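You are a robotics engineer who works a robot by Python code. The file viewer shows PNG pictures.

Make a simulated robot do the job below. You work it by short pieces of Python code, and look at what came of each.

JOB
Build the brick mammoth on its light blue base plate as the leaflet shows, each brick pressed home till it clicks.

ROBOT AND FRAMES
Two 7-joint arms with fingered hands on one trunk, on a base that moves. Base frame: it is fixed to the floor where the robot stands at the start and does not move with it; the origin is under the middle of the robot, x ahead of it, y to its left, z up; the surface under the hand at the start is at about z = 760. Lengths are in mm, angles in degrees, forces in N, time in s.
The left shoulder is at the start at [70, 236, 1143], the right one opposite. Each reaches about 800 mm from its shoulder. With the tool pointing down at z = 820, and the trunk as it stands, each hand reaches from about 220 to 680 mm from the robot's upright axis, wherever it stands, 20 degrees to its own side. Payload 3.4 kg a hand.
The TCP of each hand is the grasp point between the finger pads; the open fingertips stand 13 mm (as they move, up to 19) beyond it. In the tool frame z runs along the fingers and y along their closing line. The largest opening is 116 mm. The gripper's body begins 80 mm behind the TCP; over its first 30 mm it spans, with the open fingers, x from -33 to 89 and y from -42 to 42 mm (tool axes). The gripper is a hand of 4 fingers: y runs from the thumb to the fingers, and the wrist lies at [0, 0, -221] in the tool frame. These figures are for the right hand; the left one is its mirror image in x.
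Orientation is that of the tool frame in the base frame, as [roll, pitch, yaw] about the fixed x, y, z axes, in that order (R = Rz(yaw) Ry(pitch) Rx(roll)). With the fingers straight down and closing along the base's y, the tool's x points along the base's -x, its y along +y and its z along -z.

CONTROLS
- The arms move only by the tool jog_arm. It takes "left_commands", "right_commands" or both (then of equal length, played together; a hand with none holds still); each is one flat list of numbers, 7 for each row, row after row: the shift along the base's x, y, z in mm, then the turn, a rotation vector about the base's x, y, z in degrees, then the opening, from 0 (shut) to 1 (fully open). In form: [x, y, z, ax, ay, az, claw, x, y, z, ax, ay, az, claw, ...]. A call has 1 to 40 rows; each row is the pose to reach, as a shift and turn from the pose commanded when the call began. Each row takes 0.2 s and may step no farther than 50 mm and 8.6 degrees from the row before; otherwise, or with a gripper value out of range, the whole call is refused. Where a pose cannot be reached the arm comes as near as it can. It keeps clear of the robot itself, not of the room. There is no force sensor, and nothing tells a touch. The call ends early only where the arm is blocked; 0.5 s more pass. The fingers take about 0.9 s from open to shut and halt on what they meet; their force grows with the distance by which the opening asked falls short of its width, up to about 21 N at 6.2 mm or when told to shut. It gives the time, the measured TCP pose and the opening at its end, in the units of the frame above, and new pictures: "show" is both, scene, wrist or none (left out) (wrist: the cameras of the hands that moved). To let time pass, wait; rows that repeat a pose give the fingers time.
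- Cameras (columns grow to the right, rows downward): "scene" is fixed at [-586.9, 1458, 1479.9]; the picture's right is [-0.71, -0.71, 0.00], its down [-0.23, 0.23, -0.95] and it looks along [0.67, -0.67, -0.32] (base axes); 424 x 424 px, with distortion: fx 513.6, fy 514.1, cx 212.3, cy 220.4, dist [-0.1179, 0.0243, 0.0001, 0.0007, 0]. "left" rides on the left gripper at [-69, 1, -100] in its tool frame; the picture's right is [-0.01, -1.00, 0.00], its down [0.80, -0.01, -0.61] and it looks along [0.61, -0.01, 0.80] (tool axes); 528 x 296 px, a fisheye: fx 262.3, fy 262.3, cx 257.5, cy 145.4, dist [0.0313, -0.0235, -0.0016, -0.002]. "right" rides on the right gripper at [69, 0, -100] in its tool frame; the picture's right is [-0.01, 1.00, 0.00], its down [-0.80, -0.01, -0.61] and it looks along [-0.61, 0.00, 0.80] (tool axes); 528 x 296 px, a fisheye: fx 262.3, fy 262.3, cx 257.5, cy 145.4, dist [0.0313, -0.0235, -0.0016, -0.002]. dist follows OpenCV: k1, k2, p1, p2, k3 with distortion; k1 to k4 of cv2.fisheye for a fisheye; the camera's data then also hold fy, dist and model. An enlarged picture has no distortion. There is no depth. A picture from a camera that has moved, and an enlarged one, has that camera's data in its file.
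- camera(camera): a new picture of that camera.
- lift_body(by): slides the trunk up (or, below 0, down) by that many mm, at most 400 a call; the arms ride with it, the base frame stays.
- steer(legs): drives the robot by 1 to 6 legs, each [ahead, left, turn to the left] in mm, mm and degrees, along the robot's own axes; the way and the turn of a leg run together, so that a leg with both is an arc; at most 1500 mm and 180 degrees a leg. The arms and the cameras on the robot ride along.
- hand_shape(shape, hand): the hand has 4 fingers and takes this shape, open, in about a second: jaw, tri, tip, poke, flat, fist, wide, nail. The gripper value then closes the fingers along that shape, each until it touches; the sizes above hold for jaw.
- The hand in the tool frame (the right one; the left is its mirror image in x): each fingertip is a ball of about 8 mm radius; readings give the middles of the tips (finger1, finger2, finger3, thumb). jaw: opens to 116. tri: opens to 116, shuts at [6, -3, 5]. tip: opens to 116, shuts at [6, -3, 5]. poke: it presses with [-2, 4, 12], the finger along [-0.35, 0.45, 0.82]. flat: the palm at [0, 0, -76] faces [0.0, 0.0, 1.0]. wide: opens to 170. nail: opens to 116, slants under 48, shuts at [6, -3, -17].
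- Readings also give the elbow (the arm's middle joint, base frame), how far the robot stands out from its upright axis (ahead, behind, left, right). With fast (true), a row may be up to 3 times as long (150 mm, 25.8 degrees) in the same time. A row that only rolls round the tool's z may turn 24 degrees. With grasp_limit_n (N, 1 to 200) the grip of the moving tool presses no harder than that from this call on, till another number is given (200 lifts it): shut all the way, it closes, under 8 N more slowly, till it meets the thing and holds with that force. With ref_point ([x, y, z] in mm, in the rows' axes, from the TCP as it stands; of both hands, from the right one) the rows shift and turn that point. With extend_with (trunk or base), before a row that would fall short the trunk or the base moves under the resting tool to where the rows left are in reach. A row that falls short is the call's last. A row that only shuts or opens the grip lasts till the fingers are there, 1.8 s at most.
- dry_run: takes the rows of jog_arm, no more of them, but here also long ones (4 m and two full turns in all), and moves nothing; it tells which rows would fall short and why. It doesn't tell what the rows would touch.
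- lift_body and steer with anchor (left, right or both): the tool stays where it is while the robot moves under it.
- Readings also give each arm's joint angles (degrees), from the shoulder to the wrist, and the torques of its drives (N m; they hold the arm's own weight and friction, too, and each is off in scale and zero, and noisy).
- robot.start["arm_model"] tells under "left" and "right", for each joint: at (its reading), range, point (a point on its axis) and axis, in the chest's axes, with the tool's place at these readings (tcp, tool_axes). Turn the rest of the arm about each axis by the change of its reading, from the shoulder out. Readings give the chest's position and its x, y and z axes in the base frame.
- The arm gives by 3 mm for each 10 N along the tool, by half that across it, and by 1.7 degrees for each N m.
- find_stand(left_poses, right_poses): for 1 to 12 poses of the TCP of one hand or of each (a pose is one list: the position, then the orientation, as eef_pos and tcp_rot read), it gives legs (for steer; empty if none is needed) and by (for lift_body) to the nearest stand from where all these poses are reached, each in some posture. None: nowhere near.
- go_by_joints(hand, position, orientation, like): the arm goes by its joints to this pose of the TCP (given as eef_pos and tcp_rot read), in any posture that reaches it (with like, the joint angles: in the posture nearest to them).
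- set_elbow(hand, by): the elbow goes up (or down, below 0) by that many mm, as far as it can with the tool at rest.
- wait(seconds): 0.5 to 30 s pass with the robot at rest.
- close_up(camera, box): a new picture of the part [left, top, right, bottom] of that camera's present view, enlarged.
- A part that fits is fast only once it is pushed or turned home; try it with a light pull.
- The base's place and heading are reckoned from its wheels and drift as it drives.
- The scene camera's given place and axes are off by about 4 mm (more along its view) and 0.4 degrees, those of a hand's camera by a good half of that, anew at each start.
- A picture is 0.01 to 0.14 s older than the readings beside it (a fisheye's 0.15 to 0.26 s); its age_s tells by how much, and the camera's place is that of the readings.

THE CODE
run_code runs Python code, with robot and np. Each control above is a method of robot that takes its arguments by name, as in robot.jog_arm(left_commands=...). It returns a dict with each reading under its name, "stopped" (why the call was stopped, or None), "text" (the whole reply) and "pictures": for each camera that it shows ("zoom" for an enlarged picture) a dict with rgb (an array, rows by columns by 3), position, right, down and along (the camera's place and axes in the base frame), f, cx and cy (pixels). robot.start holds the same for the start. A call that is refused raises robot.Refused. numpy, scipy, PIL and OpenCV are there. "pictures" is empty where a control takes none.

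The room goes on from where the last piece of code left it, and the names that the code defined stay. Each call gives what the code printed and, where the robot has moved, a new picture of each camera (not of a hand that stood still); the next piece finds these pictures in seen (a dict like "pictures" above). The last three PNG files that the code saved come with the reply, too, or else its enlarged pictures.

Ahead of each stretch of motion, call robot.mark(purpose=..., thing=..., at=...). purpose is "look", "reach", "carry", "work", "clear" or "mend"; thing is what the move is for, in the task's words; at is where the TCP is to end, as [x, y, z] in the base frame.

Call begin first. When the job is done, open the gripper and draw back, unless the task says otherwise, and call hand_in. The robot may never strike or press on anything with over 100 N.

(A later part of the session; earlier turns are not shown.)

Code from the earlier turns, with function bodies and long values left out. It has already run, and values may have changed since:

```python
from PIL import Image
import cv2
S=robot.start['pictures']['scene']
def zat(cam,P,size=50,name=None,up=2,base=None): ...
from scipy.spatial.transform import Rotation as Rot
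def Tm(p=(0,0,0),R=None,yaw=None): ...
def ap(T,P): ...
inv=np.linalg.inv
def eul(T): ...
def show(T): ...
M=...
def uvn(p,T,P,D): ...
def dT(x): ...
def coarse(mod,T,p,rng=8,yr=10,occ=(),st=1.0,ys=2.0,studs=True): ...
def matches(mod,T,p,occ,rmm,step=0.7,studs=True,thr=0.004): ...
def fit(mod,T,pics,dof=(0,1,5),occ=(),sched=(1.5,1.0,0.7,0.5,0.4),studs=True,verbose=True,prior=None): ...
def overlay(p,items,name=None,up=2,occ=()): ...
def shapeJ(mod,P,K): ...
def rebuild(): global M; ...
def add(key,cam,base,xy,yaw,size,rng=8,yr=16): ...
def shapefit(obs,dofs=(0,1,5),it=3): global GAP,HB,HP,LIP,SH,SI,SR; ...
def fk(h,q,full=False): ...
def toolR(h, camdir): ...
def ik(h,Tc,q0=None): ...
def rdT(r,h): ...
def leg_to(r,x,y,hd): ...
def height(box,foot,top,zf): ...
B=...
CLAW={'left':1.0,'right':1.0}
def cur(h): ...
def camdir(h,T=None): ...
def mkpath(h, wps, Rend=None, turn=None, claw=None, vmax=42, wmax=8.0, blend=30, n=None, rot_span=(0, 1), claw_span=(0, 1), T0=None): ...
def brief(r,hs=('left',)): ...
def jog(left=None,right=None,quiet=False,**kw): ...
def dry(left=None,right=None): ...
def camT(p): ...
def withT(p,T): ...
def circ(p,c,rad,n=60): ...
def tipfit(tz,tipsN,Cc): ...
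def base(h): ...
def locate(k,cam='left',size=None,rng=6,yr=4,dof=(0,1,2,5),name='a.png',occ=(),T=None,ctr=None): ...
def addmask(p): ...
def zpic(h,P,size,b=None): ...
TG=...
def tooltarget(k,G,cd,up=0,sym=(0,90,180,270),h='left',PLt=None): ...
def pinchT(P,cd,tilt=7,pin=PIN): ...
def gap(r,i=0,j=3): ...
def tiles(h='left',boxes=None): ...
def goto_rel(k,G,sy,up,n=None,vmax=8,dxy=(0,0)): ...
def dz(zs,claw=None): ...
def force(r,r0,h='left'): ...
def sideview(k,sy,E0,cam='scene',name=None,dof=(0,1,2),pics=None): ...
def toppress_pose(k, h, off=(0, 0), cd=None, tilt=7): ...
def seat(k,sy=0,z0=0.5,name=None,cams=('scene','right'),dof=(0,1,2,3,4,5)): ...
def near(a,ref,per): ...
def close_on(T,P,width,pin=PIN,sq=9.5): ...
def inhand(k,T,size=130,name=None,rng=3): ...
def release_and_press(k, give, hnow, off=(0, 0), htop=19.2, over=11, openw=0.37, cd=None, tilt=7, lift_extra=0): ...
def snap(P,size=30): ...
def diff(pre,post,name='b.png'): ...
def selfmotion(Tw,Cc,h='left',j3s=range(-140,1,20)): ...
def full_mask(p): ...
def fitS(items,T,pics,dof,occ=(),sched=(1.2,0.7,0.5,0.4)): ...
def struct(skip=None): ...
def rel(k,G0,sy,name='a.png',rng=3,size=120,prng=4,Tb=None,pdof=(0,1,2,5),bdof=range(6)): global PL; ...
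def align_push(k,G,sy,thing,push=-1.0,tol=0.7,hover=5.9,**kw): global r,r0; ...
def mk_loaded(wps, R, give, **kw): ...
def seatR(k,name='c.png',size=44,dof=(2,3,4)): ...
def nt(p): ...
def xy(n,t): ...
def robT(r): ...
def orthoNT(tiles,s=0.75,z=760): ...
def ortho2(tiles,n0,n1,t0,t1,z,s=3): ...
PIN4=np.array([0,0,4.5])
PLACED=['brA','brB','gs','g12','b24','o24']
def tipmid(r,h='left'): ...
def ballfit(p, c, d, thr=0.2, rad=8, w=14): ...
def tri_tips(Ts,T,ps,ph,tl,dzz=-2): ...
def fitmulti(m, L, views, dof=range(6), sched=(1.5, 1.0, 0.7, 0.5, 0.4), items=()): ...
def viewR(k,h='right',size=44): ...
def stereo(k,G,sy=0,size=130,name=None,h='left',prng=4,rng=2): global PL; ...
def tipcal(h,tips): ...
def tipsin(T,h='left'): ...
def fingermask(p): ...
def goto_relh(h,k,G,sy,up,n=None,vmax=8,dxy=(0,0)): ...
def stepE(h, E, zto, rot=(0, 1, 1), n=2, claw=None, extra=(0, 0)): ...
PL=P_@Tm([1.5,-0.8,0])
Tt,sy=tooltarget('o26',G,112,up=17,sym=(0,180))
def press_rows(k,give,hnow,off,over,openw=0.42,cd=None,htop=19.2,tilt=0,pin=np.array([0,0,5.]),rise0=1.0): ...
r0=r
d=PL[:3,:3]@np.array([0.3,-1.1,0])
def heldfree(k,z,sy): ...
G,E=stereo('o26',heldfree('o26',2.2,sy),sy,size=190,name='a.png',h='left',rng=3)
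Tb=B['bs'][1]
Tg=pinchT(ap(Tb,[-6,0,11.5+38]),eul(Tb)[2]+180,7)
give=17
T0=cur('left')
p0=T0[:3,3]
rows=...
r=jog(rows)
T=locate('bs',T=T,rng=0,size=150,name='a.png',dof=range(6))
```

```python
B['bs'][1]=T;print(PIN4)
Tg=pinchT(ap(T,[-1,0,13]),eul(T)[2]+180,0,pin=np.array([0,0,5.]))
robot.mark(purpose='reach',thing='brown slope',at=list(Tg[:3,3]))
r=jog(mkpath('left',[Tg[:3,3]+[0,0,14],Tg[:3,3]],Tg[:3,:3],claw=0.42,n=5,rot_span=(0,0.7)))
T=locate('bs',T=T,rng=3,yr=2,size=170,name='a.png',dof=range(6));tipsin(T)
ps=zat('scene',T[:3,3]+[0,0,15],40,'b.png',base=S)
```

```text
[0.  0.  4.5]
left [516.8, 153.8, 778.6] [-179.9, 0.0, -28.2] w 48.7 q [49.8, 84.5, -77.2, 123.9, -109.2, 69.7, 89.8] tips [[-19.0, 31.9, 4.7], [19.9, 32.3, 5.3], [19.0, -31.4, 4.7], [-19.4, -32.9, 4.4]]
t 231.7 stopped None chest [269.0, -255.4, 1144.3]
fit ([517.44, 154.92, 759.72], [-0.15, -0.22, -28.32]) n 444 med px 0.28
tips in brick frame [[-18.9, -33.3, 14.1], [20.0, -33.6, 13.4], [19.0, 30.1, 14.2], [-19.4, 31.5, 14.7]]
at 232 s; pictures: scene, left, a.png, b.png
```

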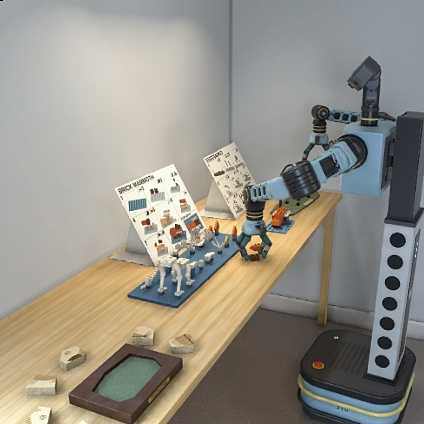

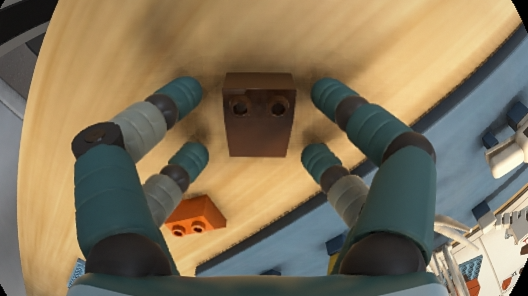

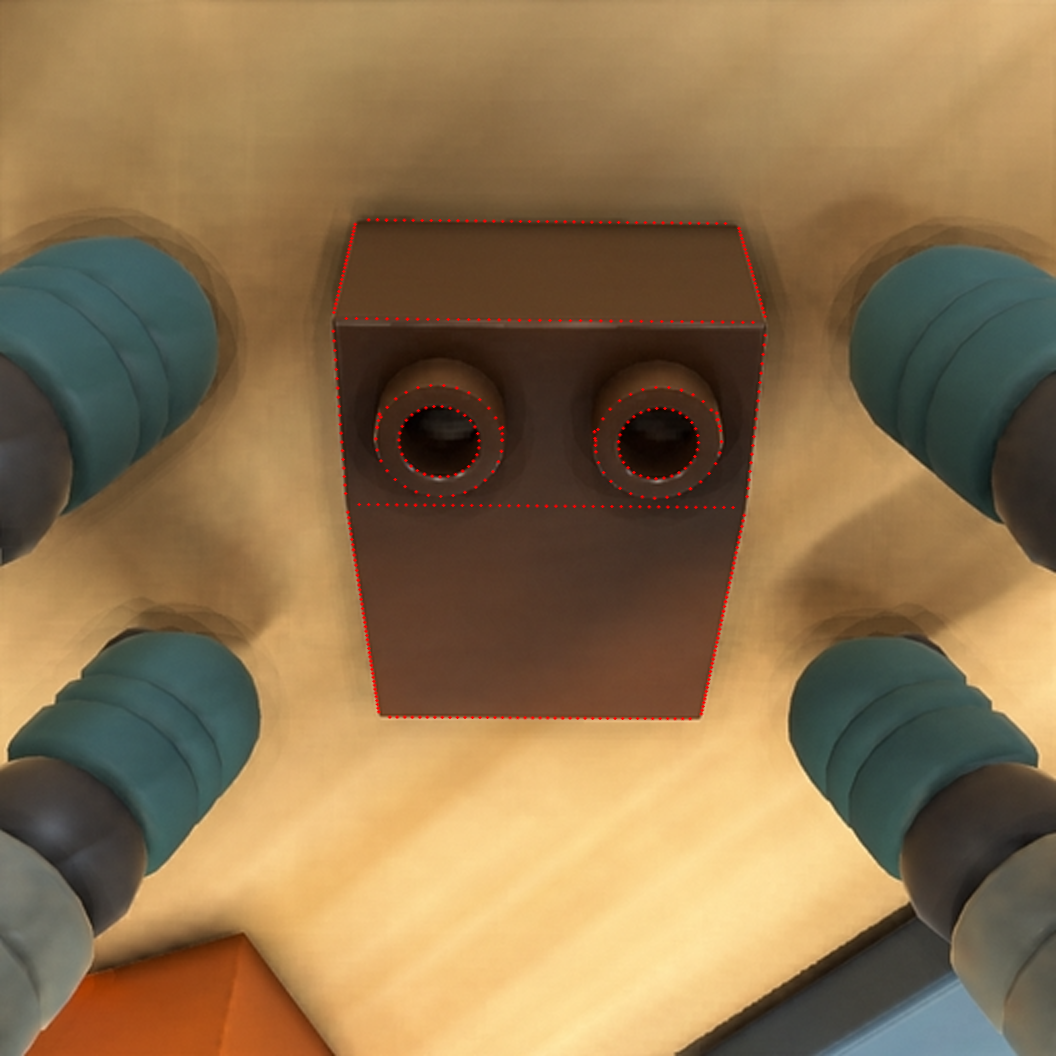

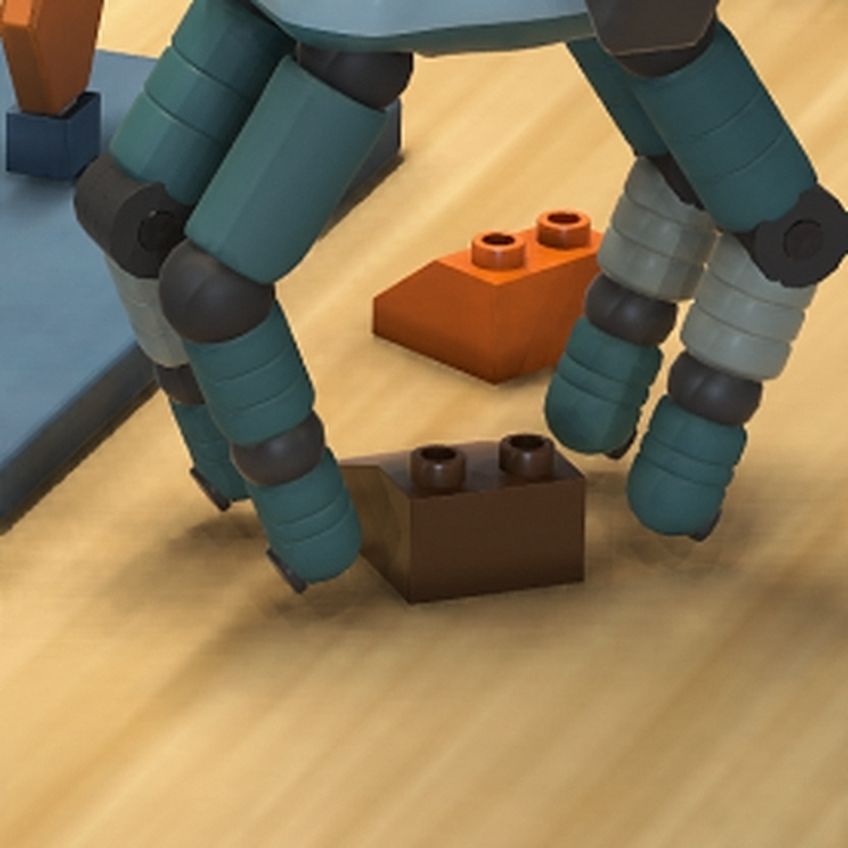

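```python
r=close_on(T,[-0.8,0,10.6],31.6,pin=np.array([0,0,4.8]))
T1=locate('bs',T=T,rng=2,yr=3,size=170,name='b.png',dof=range(6));tipsin(T1);G0=inv(cur('left'))@T1;print(show(G0))
```

```text
left [517.0, 154.9, 773.9] [-179.9, -0.1, -28.2] w 29.3 q [49.4, 84.2, -77.5, 123.3, -109.5, 69.2, 89.7] tips [[-18.7, 20.5, 4.2], [19.2, 20.8, 3.7], [18.6, -20.8, 3.8], [-18.7, -20.4, 2.8]]
t 233.2 stopped None chest [269.0, -255.4, 1144.3]
fit ([517.28, 154.56, 761.26], [0.7, 0.49, -27.27]) n 317 med px 0.32
tips in brick frame [[-19.5, -19.9, 8.5], [18.4, -20.8, 9.4], [18.5, 20.8, 8.8], [-18.8, 21.0, 9.4]]
([0.38, 0.2, 12.64], [-179.39, -0.59, -0.93])
at 233 s; pictures: scene, left, b.png
```

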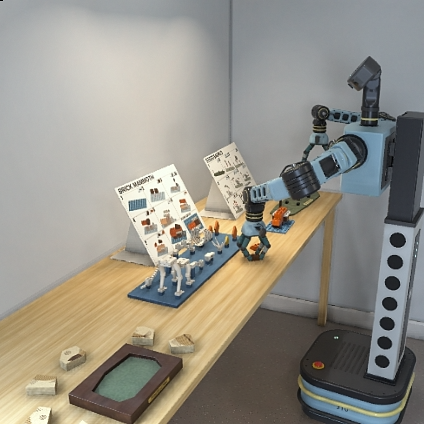

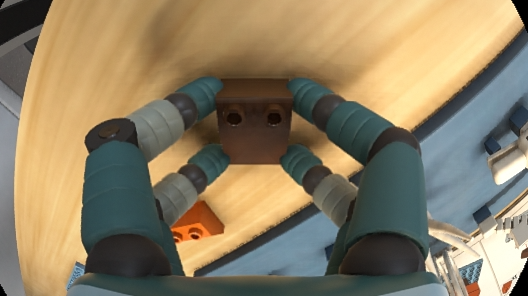

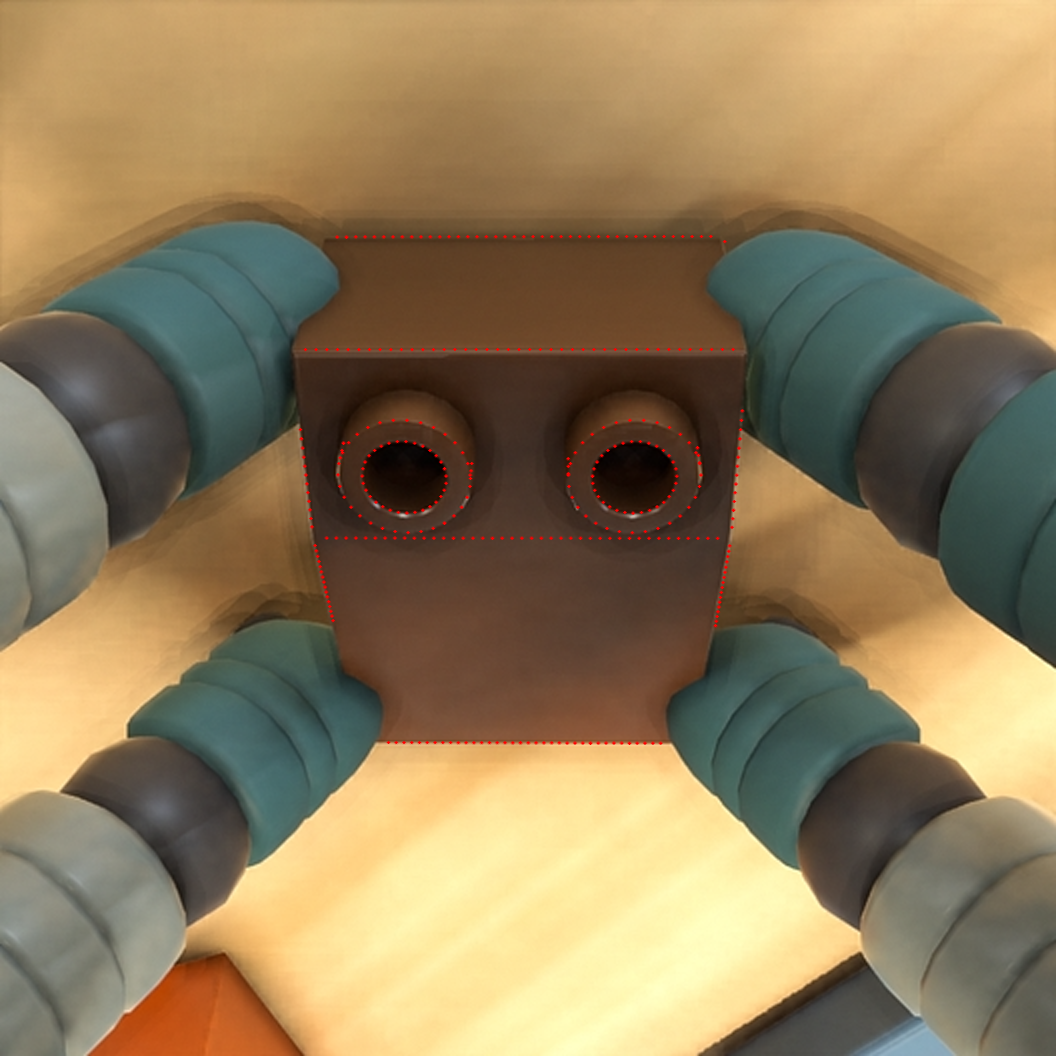

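```python
robot.mark(purpose='carry',thing='brown slope',at=list(ap(PL,[40,0,77])))
r=jog(dz([8,22]),quiet=True);G=inhand('bs',cur('left')@G0,size=170,name=None,rng=2)
assert np.linalg.norm(G[:3,3]-G0[:3,3])<1.0
Tt,sy=tooltarget('bs',G,112,up=12,sym=(0,));p1=Tt[:3,3];p0=cur('left')[:3,3];print(show(Tt),camdir('left',Tt))
rows=mkpath('left',[[p0[0]+10,p0[1]-20,870],[*ap(PL,[-10,0,0])[:2],882],p1],Tt[:3,:3],vmax=42,rot_span=(0.05,0.8));dry(rows)
r=jog(rows)
G,E=stereo('bs',G,sy,size=170,name='a.png',h='left',prng=5)
```

```text
fit ([518.18, 154.18, 783.88], [0.5, 0.51, -27.55]) n 278 med px 0.28
G ([0.74, 0.45, 13.12], [-179.7, -0.62, -0.64])
tips in brick frame [[-19.8, -19.8, 8.8], [18.1, -20.5, 9.7], [18.0, 21.1, 9.4], [-19.3, 21.1, 10.0]]
([675.69, -221.94, 848.36], [179.58, -0.69, -68.99]) 111.00791158037936
every row is in reach
left fingertips at the last pose, as now bent (base frame): [[648.0, -211.0, 844.0], [661.0, -246.0, 845.0], [700.0, -231.0, 844.0], [686.0, -196.0, 845.0]]
left [675.0, -220.9, 847.8] [179.3, -0.6, -69.2] w 29.1 q [70.9, 5.3, -82.9, 88.3, -108.5, 93.7, 87.6] tips [[-18.7, 20.5, 4.2], [19.2, 20.8, 3.7], [18.4, -19.6, 4.2], [-18.7, -20.4, 2.8]]
t 238.0 stopped None chest [270.5, -258.5, 1142.5]
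own cam ([659.48, -185.46, 759.37], [-0.06, -0.13, -68.35]) 1557 0.6
mono ([-0.63, 0.77, 11.02], [0.0, 0.94, -0.48])
other cam ([659.16, -184.47, 758.41], [0.3, 0.27, -68.31]) 6003 0.46
G ([0.45, 0.35, 13.4], [-179.58, -1.44, -0.4])
stereo: brick vs target ([-0.58, 0.75, 10.95], [-0.22, 0.98, -0.47]) 623 0.38
at 238 s; pictures: scene, left, a.png
```

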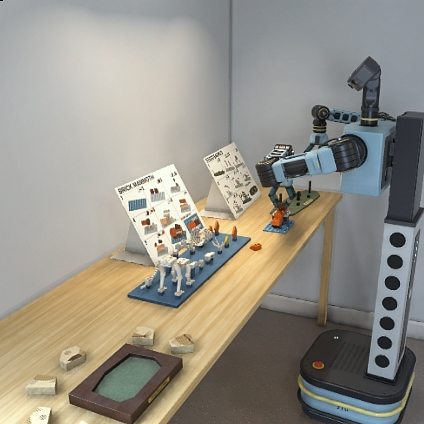

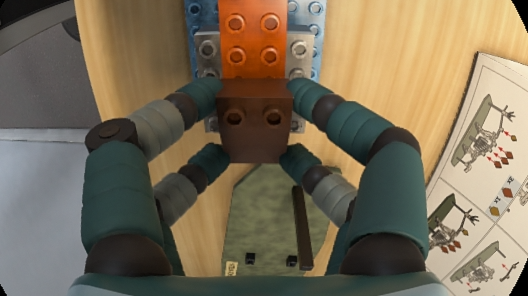

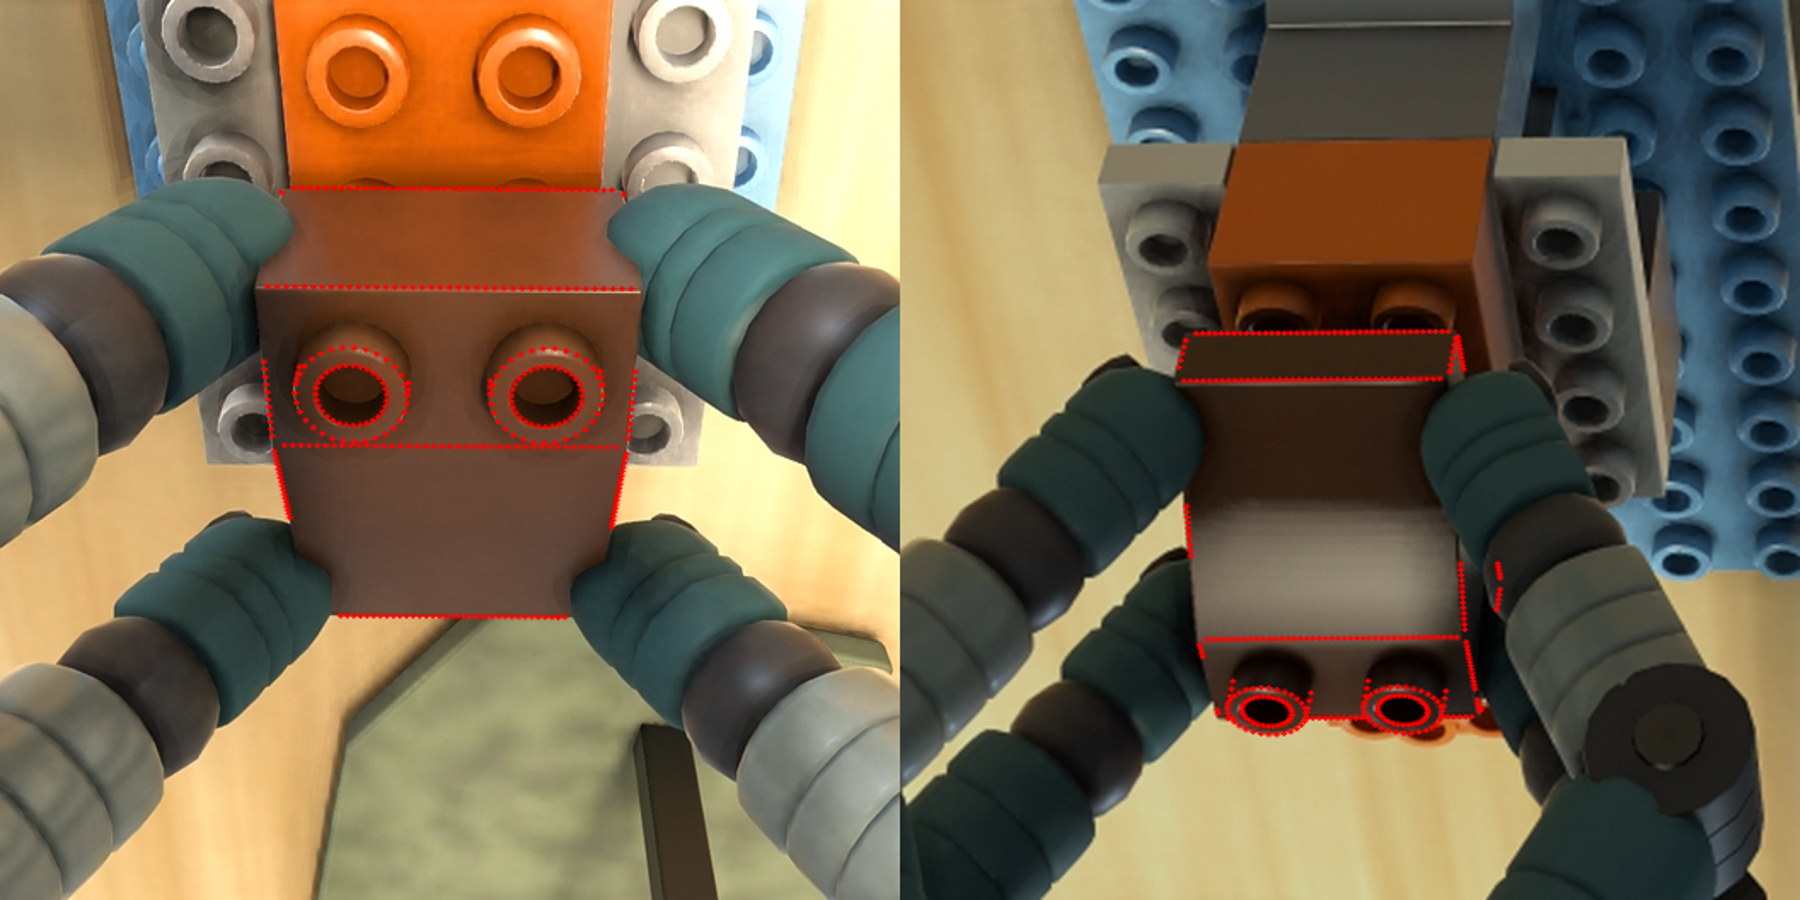

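```python
r=jog(stepE('left',E,5.8,rot=(1,1,1),n=2));r0=r
G,E=stereo('bs',G,sy,size=170,name=None,h='left')
if np.linalg.norm(E[:2,3])<1.6:
    d=PL[:3,:3]@np.array([-E[0,3],-E[1,3],0]);c=CLAW['left']
    r=jog([list(d+[0,0,-0.5])+[0,0,0,c],list(d+[0,0,3.0-E[2,3]])+[0,0,0,c]]);print(force(r,r0))
    G,E=stereo('bs',G,sy,size=170,name='a.png',h='left')
```

```text
left [674.1, -221.6, 842.5] [179.6, -1.5, -68.7] w 29.1 q [70.1, 6.3, -83.2, 89.6, -109.6, 92.4, 88.4] tips [[-18.7, 20.5, 4.2], [19.2, 20.8, 3.7], [18.4, -19.6, 4.2], [-18.7, -20.4, 2.8]]
t 238.8 stopped None chest [270.4, -258.5, 1142.5]
own cam ([659.58, -187.11, 758.09], [-0.15, -0.17, -68.28]) 1561 0.59
mono ([-1.61, 0.11, 6.91], [0.34, 0.11, -0.0])
other cam ([659.07, -184.68, 758.56], [0.29, 0.28, -68.32]) 6111 0.43
G ([0.14, 0.31, 13.0], [-179.46, -1.55, -0.41])
stereo: brick vs target ([-1.9, 0.14, 7.31], [0.28, 0.22, -0.02]) 563 0.5
at 239 s; pictures: scene, left, 1306_zoom.png, 1308_zoom.png, 1309_zoom.png
```

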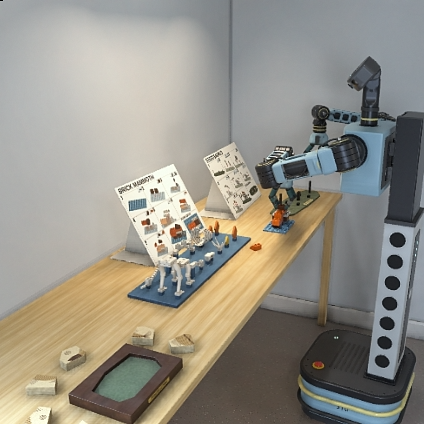

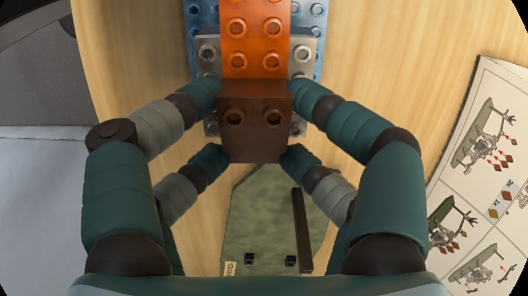

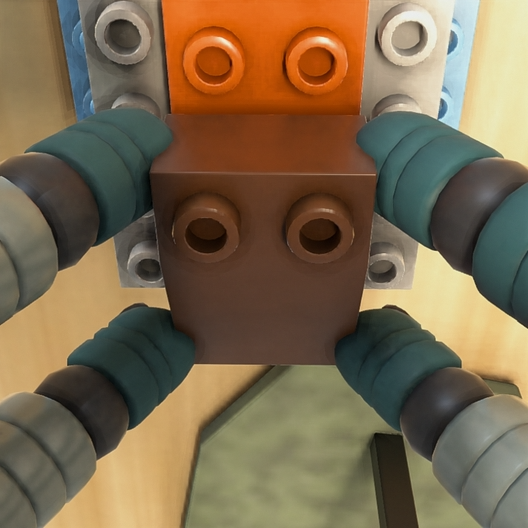

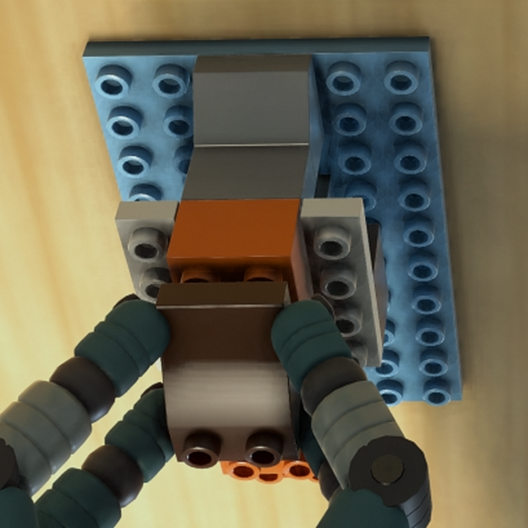

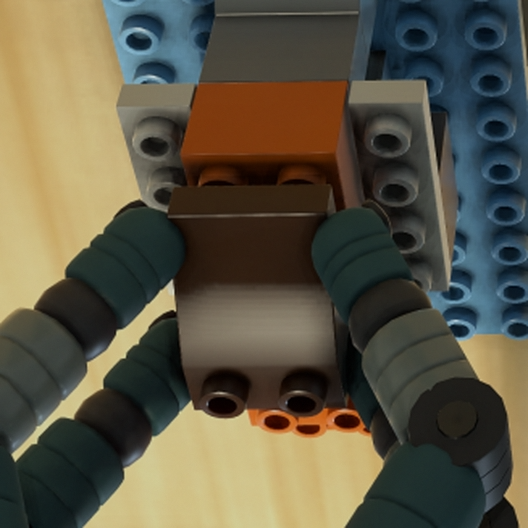

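```python
d=PL[:3,:3]@np.array([1.9,-0.1,0]);c=CLAW['left']
r=jog([list(d+[0,0,-1.0])+[0,0,0,c],list(d+[0,0,-4.2])+[0,0,0,c]]);print(force(r,r0))
G,E=stereo('bs',G,sy,size=170,name='a.png',h='left')
```

```text
left [675.3, -222.1, 840.4] [179.6, -1.5, -68.7] w 29.1 q [70.0, 5.7, -83.4, 88.8, -109.7, 92.1, 88.2] tips [[-18.7, 20.5, 4.2], [19.2, 20.8, 3.7], [18.4, -19.6, 4.2], [-18.7, -20.4, 2.8]]
t 239.4 stopped None chest [270.2, -258.5, 1142.5]
(array([0.2, 1.5, 5. ]), 4.4)
own cam ([659.83, -185.76, 758.19], [-0.14, -0.07, -68.38]) 1558 0.61
mono ([0.34, 0.39, 4.76], [0.31, 0.03, 0.14])
other cam ([659.07, -184.75, 758.69], [0.27, 0.19, -68.34]) 6018 0.41
G ([0.06, 0.35, 12.9], [-179.48, -1.57, -0.35])
stereo: brick vs target ([-0.03, 0.38, 5.27], [0.25, 0.15, 0.02]) 605 0.43
at 239 s; pictures: scene, a.png
```

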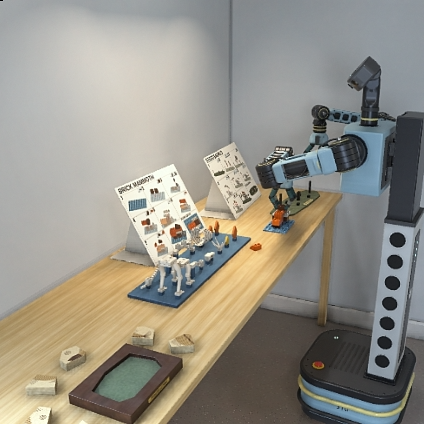

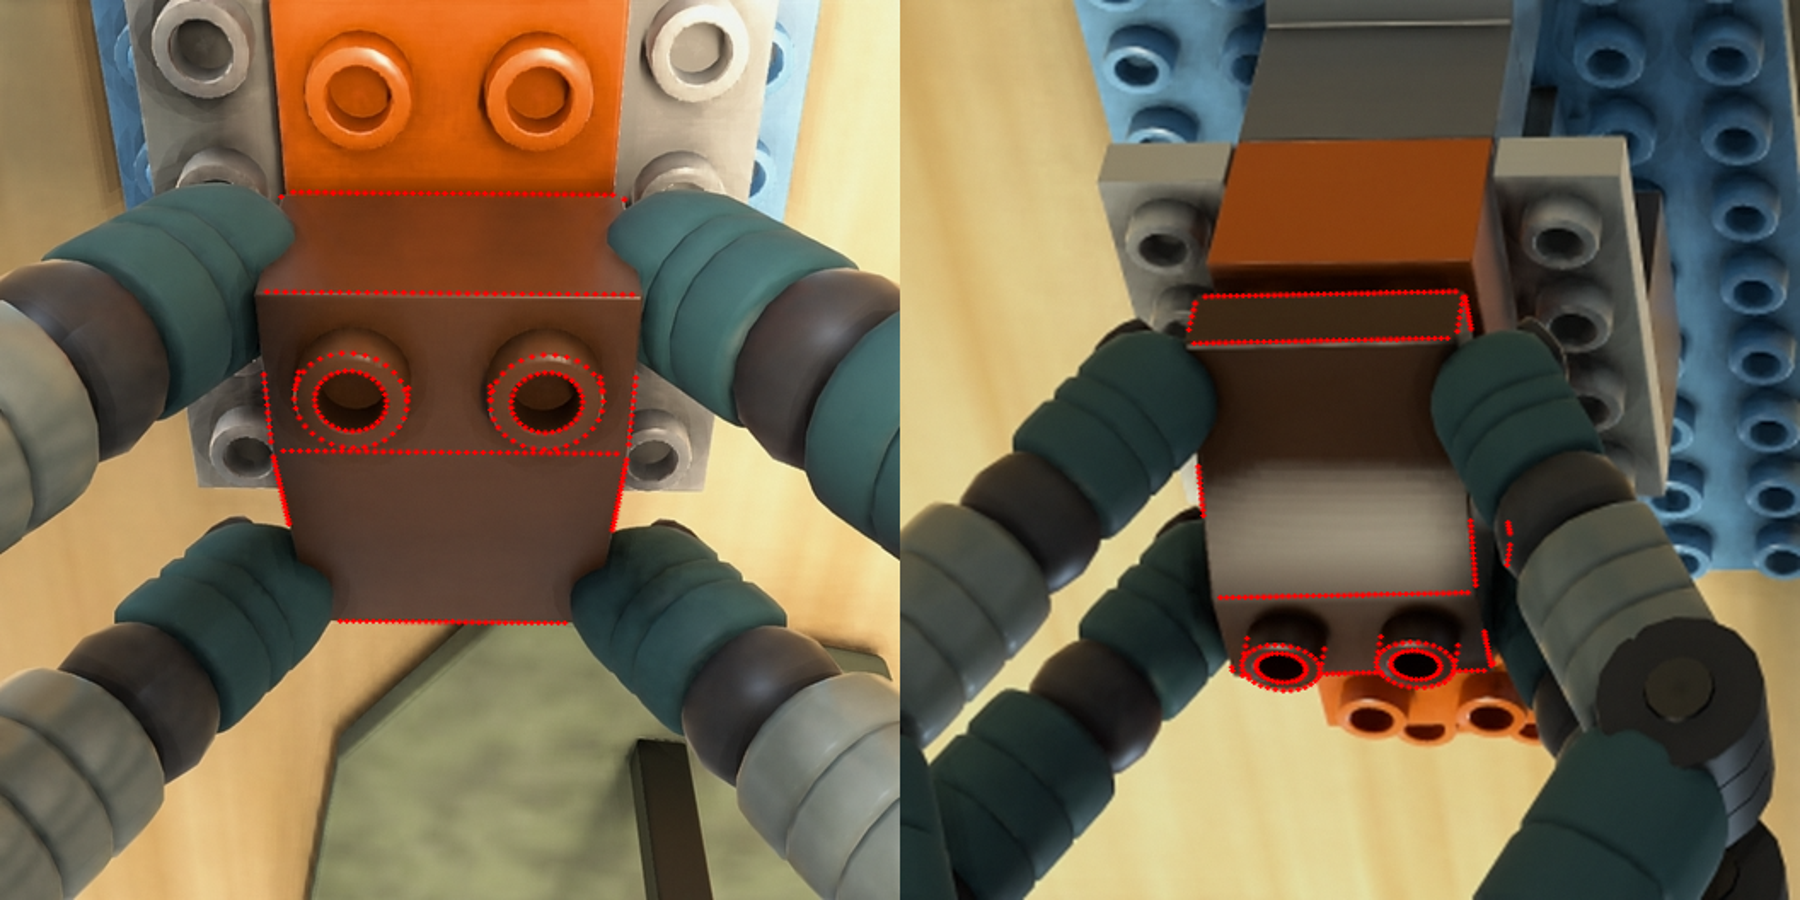

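```python
robot.mark(purpose='work',thing='brown slope',at=list(cur('left')[:3,3]-[0,0,4.5]))
d=PL[:3,:3]@np.array([0,-0.55,0])
r=jog([list(d+[0,0,z])+[0,0,0,c] for z in(0,-2,-5)]);print(force(r,r0))
G,E=stereo('bs',G,sy,size=170,name='a.png',h='left')
```

```text
left [676.1, -223.9, 837.8] [179.7, -1.8, -68.7] w 29.7 q [69.7, 5.9, -83.7, 88.8, -110.1, 91.7, 88.2] tips [[-18.7, 20.5, 4.2], [18.9, 21.2, 2.6], [18.4, -19.6, 4.2], [-18.7, -20.4, 2.8]]
t 240.4 stopped None chest [269.0, -258.6, 1144.1]
(array([ 2.5, -0.8, 10.1]), 11.5)
own cam ([661.24, -188.17, 758.08], [-0.24, -0.16, -68.17]) 1540 0.63
mono ([-0.15, 0.0, 3.01], [0.56, -0.89, -0.08])
other cam ([659.84, -185.76, 758.44], [0.24, 0.2, -68.12]) 5952 0.4
G ([0.57, 0.1, 12.65], [-179.41, -0.8, -0.52])
stereo: brick vs target ([-0.15, 0.05, 2.99], [0.51, -0.84, -0.02]) 633 0.43
at 240 s; pictures: scene, a.png
```

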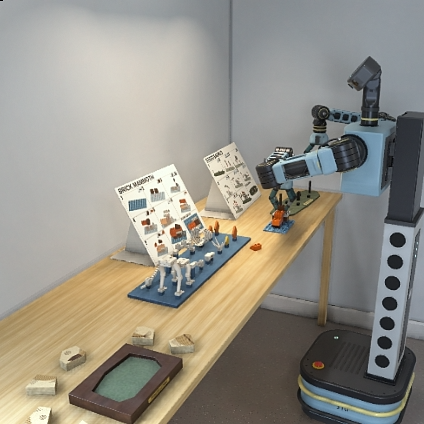

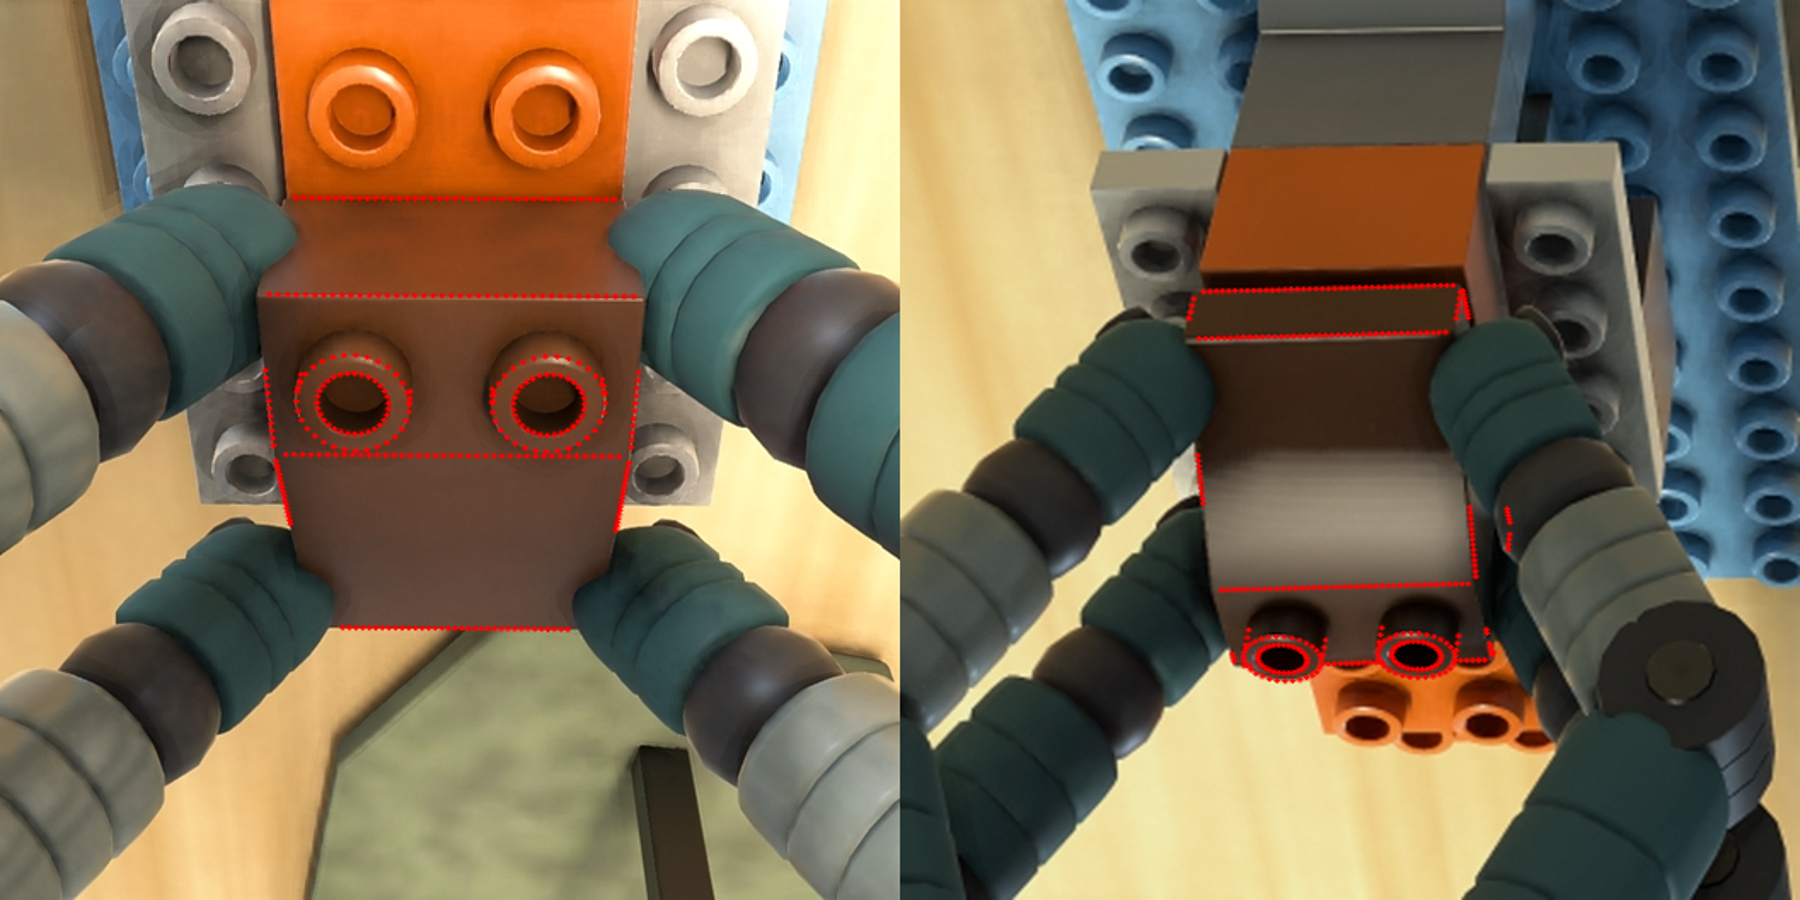

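```python
rv=PL[:3,:3]@np.array([-0.3,0.8,0])
r=jog([[0,0,z]+list(rv*f)+[c] for z,f in((-3,0.5),(-6.5,1),(-10,1))]);print(force(r,r0))
G,E=stereo('bs',G,sy,size=170,name='a.png',h='left');tipsin(cur('left')@G)
```

```text
left [674.6, -223.3, 835.3] [179.8, -0.9, -68.7] w 30.4 q [69.7, 5.0, -84.1, 87.3, -110.1, 91.9, 87.8] tips [[-18.7, 20.9, 2.7], [18.9, 20.4, 3.6], [19.1, -20.5, 3.8], [-18.7, -20.4, 2.8]]
t 241.5 stopped None chest [266.5, -258.8, 1144.2]
(array([ 3.9, -0.9, 28.3]), 30.3)
own cam ([660.02, -186.98, 759.14], [-0.1, -0.02, -68.18]) 1526 0.6
mono ([0.02, 0.02, 0.29], [0.13, -0.11, -0.07])
other cam ([659.38, -183.63, 758.83], [0.3, 0.34, -68.12]) 5760 0.42
G ([0.56, -0.17, 11.7], [-179.81, -0.8, -0.41])
stereo: brick vs target ([-0.09, 0.05, 0.46], [0.09, -0.08, -0.11]) 603 0.4
tips in brick frame [[-19.5, -20.9, 8.8], [18.1, -20.7, 8.4], [18.6, 20.2, 8.1], [-19.2, 20.4, 8.6]]
at 241 s; pictures: scene, a.png
```

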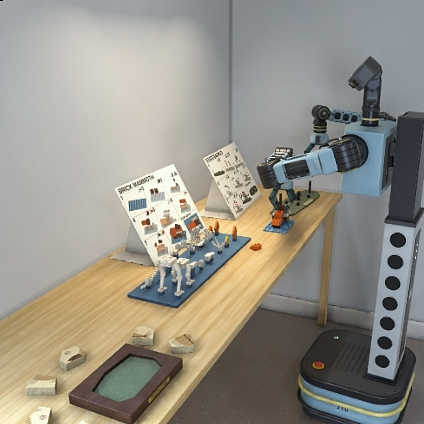

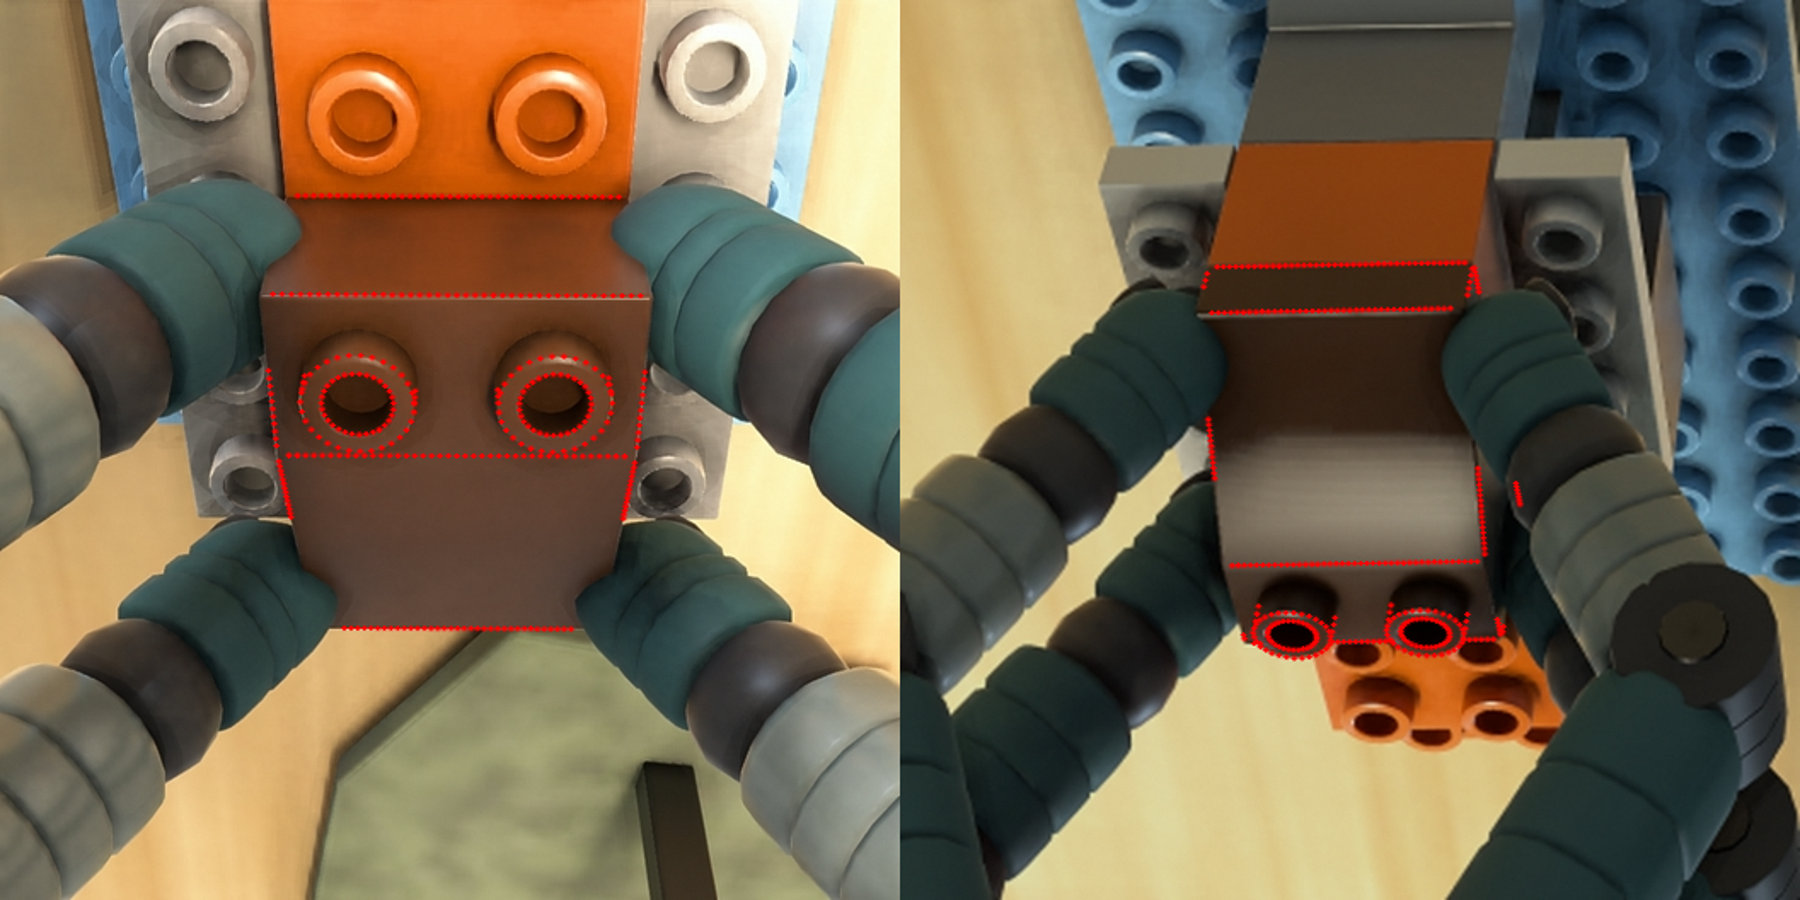

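```python
robot.mark(purpose='clear',thing='brown slope',at=list(cur('left')[:3,3]+[0,0,35]))
To=Tm([574,76,760],yaw=-6);B['os'][1]=To
Tg=pinchT(ap(To,[-3,0,12+38]),174,7)
give=13.2;T0=cur('left');p0=T0[:3,3]
r=jog([[0,0,7,0,0,0,c],[0,0,give-1,0,0,0,0.3],[0,0,give+1,0,0,0,0.42],[0,0,give+14,0,0,0,0.42],[0,0,give+33,0,0,0,0.42]],quiet=True);PLACED.append('bs')
robot.mark(purpose='reach',thing='orange slope',at=list(Tg[:3,3]-[0,0,38]))
p0=cur('left')[:3,3]
rows=mkpath('left',[[*(p0[:2]*0.25+Tg[:2,3]*0.75-[15,0]),872],Tg[:3,3]],Tg[:3,:3],turn=62,rot_span=(0.05,0.95),vmax=40);dry(rows)
r=jog(rows)
T=locate('os',rng=10,yr=6,size=130,name='a.png');T=locate('os',T=T,rng=0,size=130,name='a.png',dof=range(6));tipsin(T)
seatR('bs',name='c.png',size=56)
b=base('left');Image.fromarray(cv2.resize(b['rgb'],None,fx=2.5,fy=2.5,interpolation=cv2.INTER_CUBIC)).save('b.png')
```

```text
every row is in reach
left fingertips at the last pose, as now bent (base frame): [[568.0, 44.0, 810.0], [605.0, 40.0, 815.0], [612.0, 104.0, 814.0], [574.0, 108.0, 810.0]]
left [587.8, 74.0, 816.4] [-179.9, -7.0, -6.1] w 48.1 q [53.7, 69.3, -72.2, 125.7, -113.9, 78.2, 125.7] tips [[-18.6, 31.6, 4.8], [18.9, 31.6, 3.8], [19.1, -31.6, 4.4], [-18.5, -31.8, 4.5]]
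t 246.4 stopped None chest [268.7, -256.1, 1143.3]
fit ([568.39, 76.9, 760.47], [0.0, 0.0, -6.54]) n 427 med px 0.39
fit ([568.45, 76.86, 760.4], [-0.18, -0.18, -6.51]) n 424 med px 0.36
tips in brick frame [[2.1, -32.5, 48.8], [39.2, -32.3, 54.3], [39.0, 30.9, 54.0], [1.7, 30.9, 49.4]]
bs right cam ([0.0, -0.0, 0.77], [-0.36, -0.32, 0.0])
at 246 s; pictures: scene, left, a.png, c.png, b.png
```

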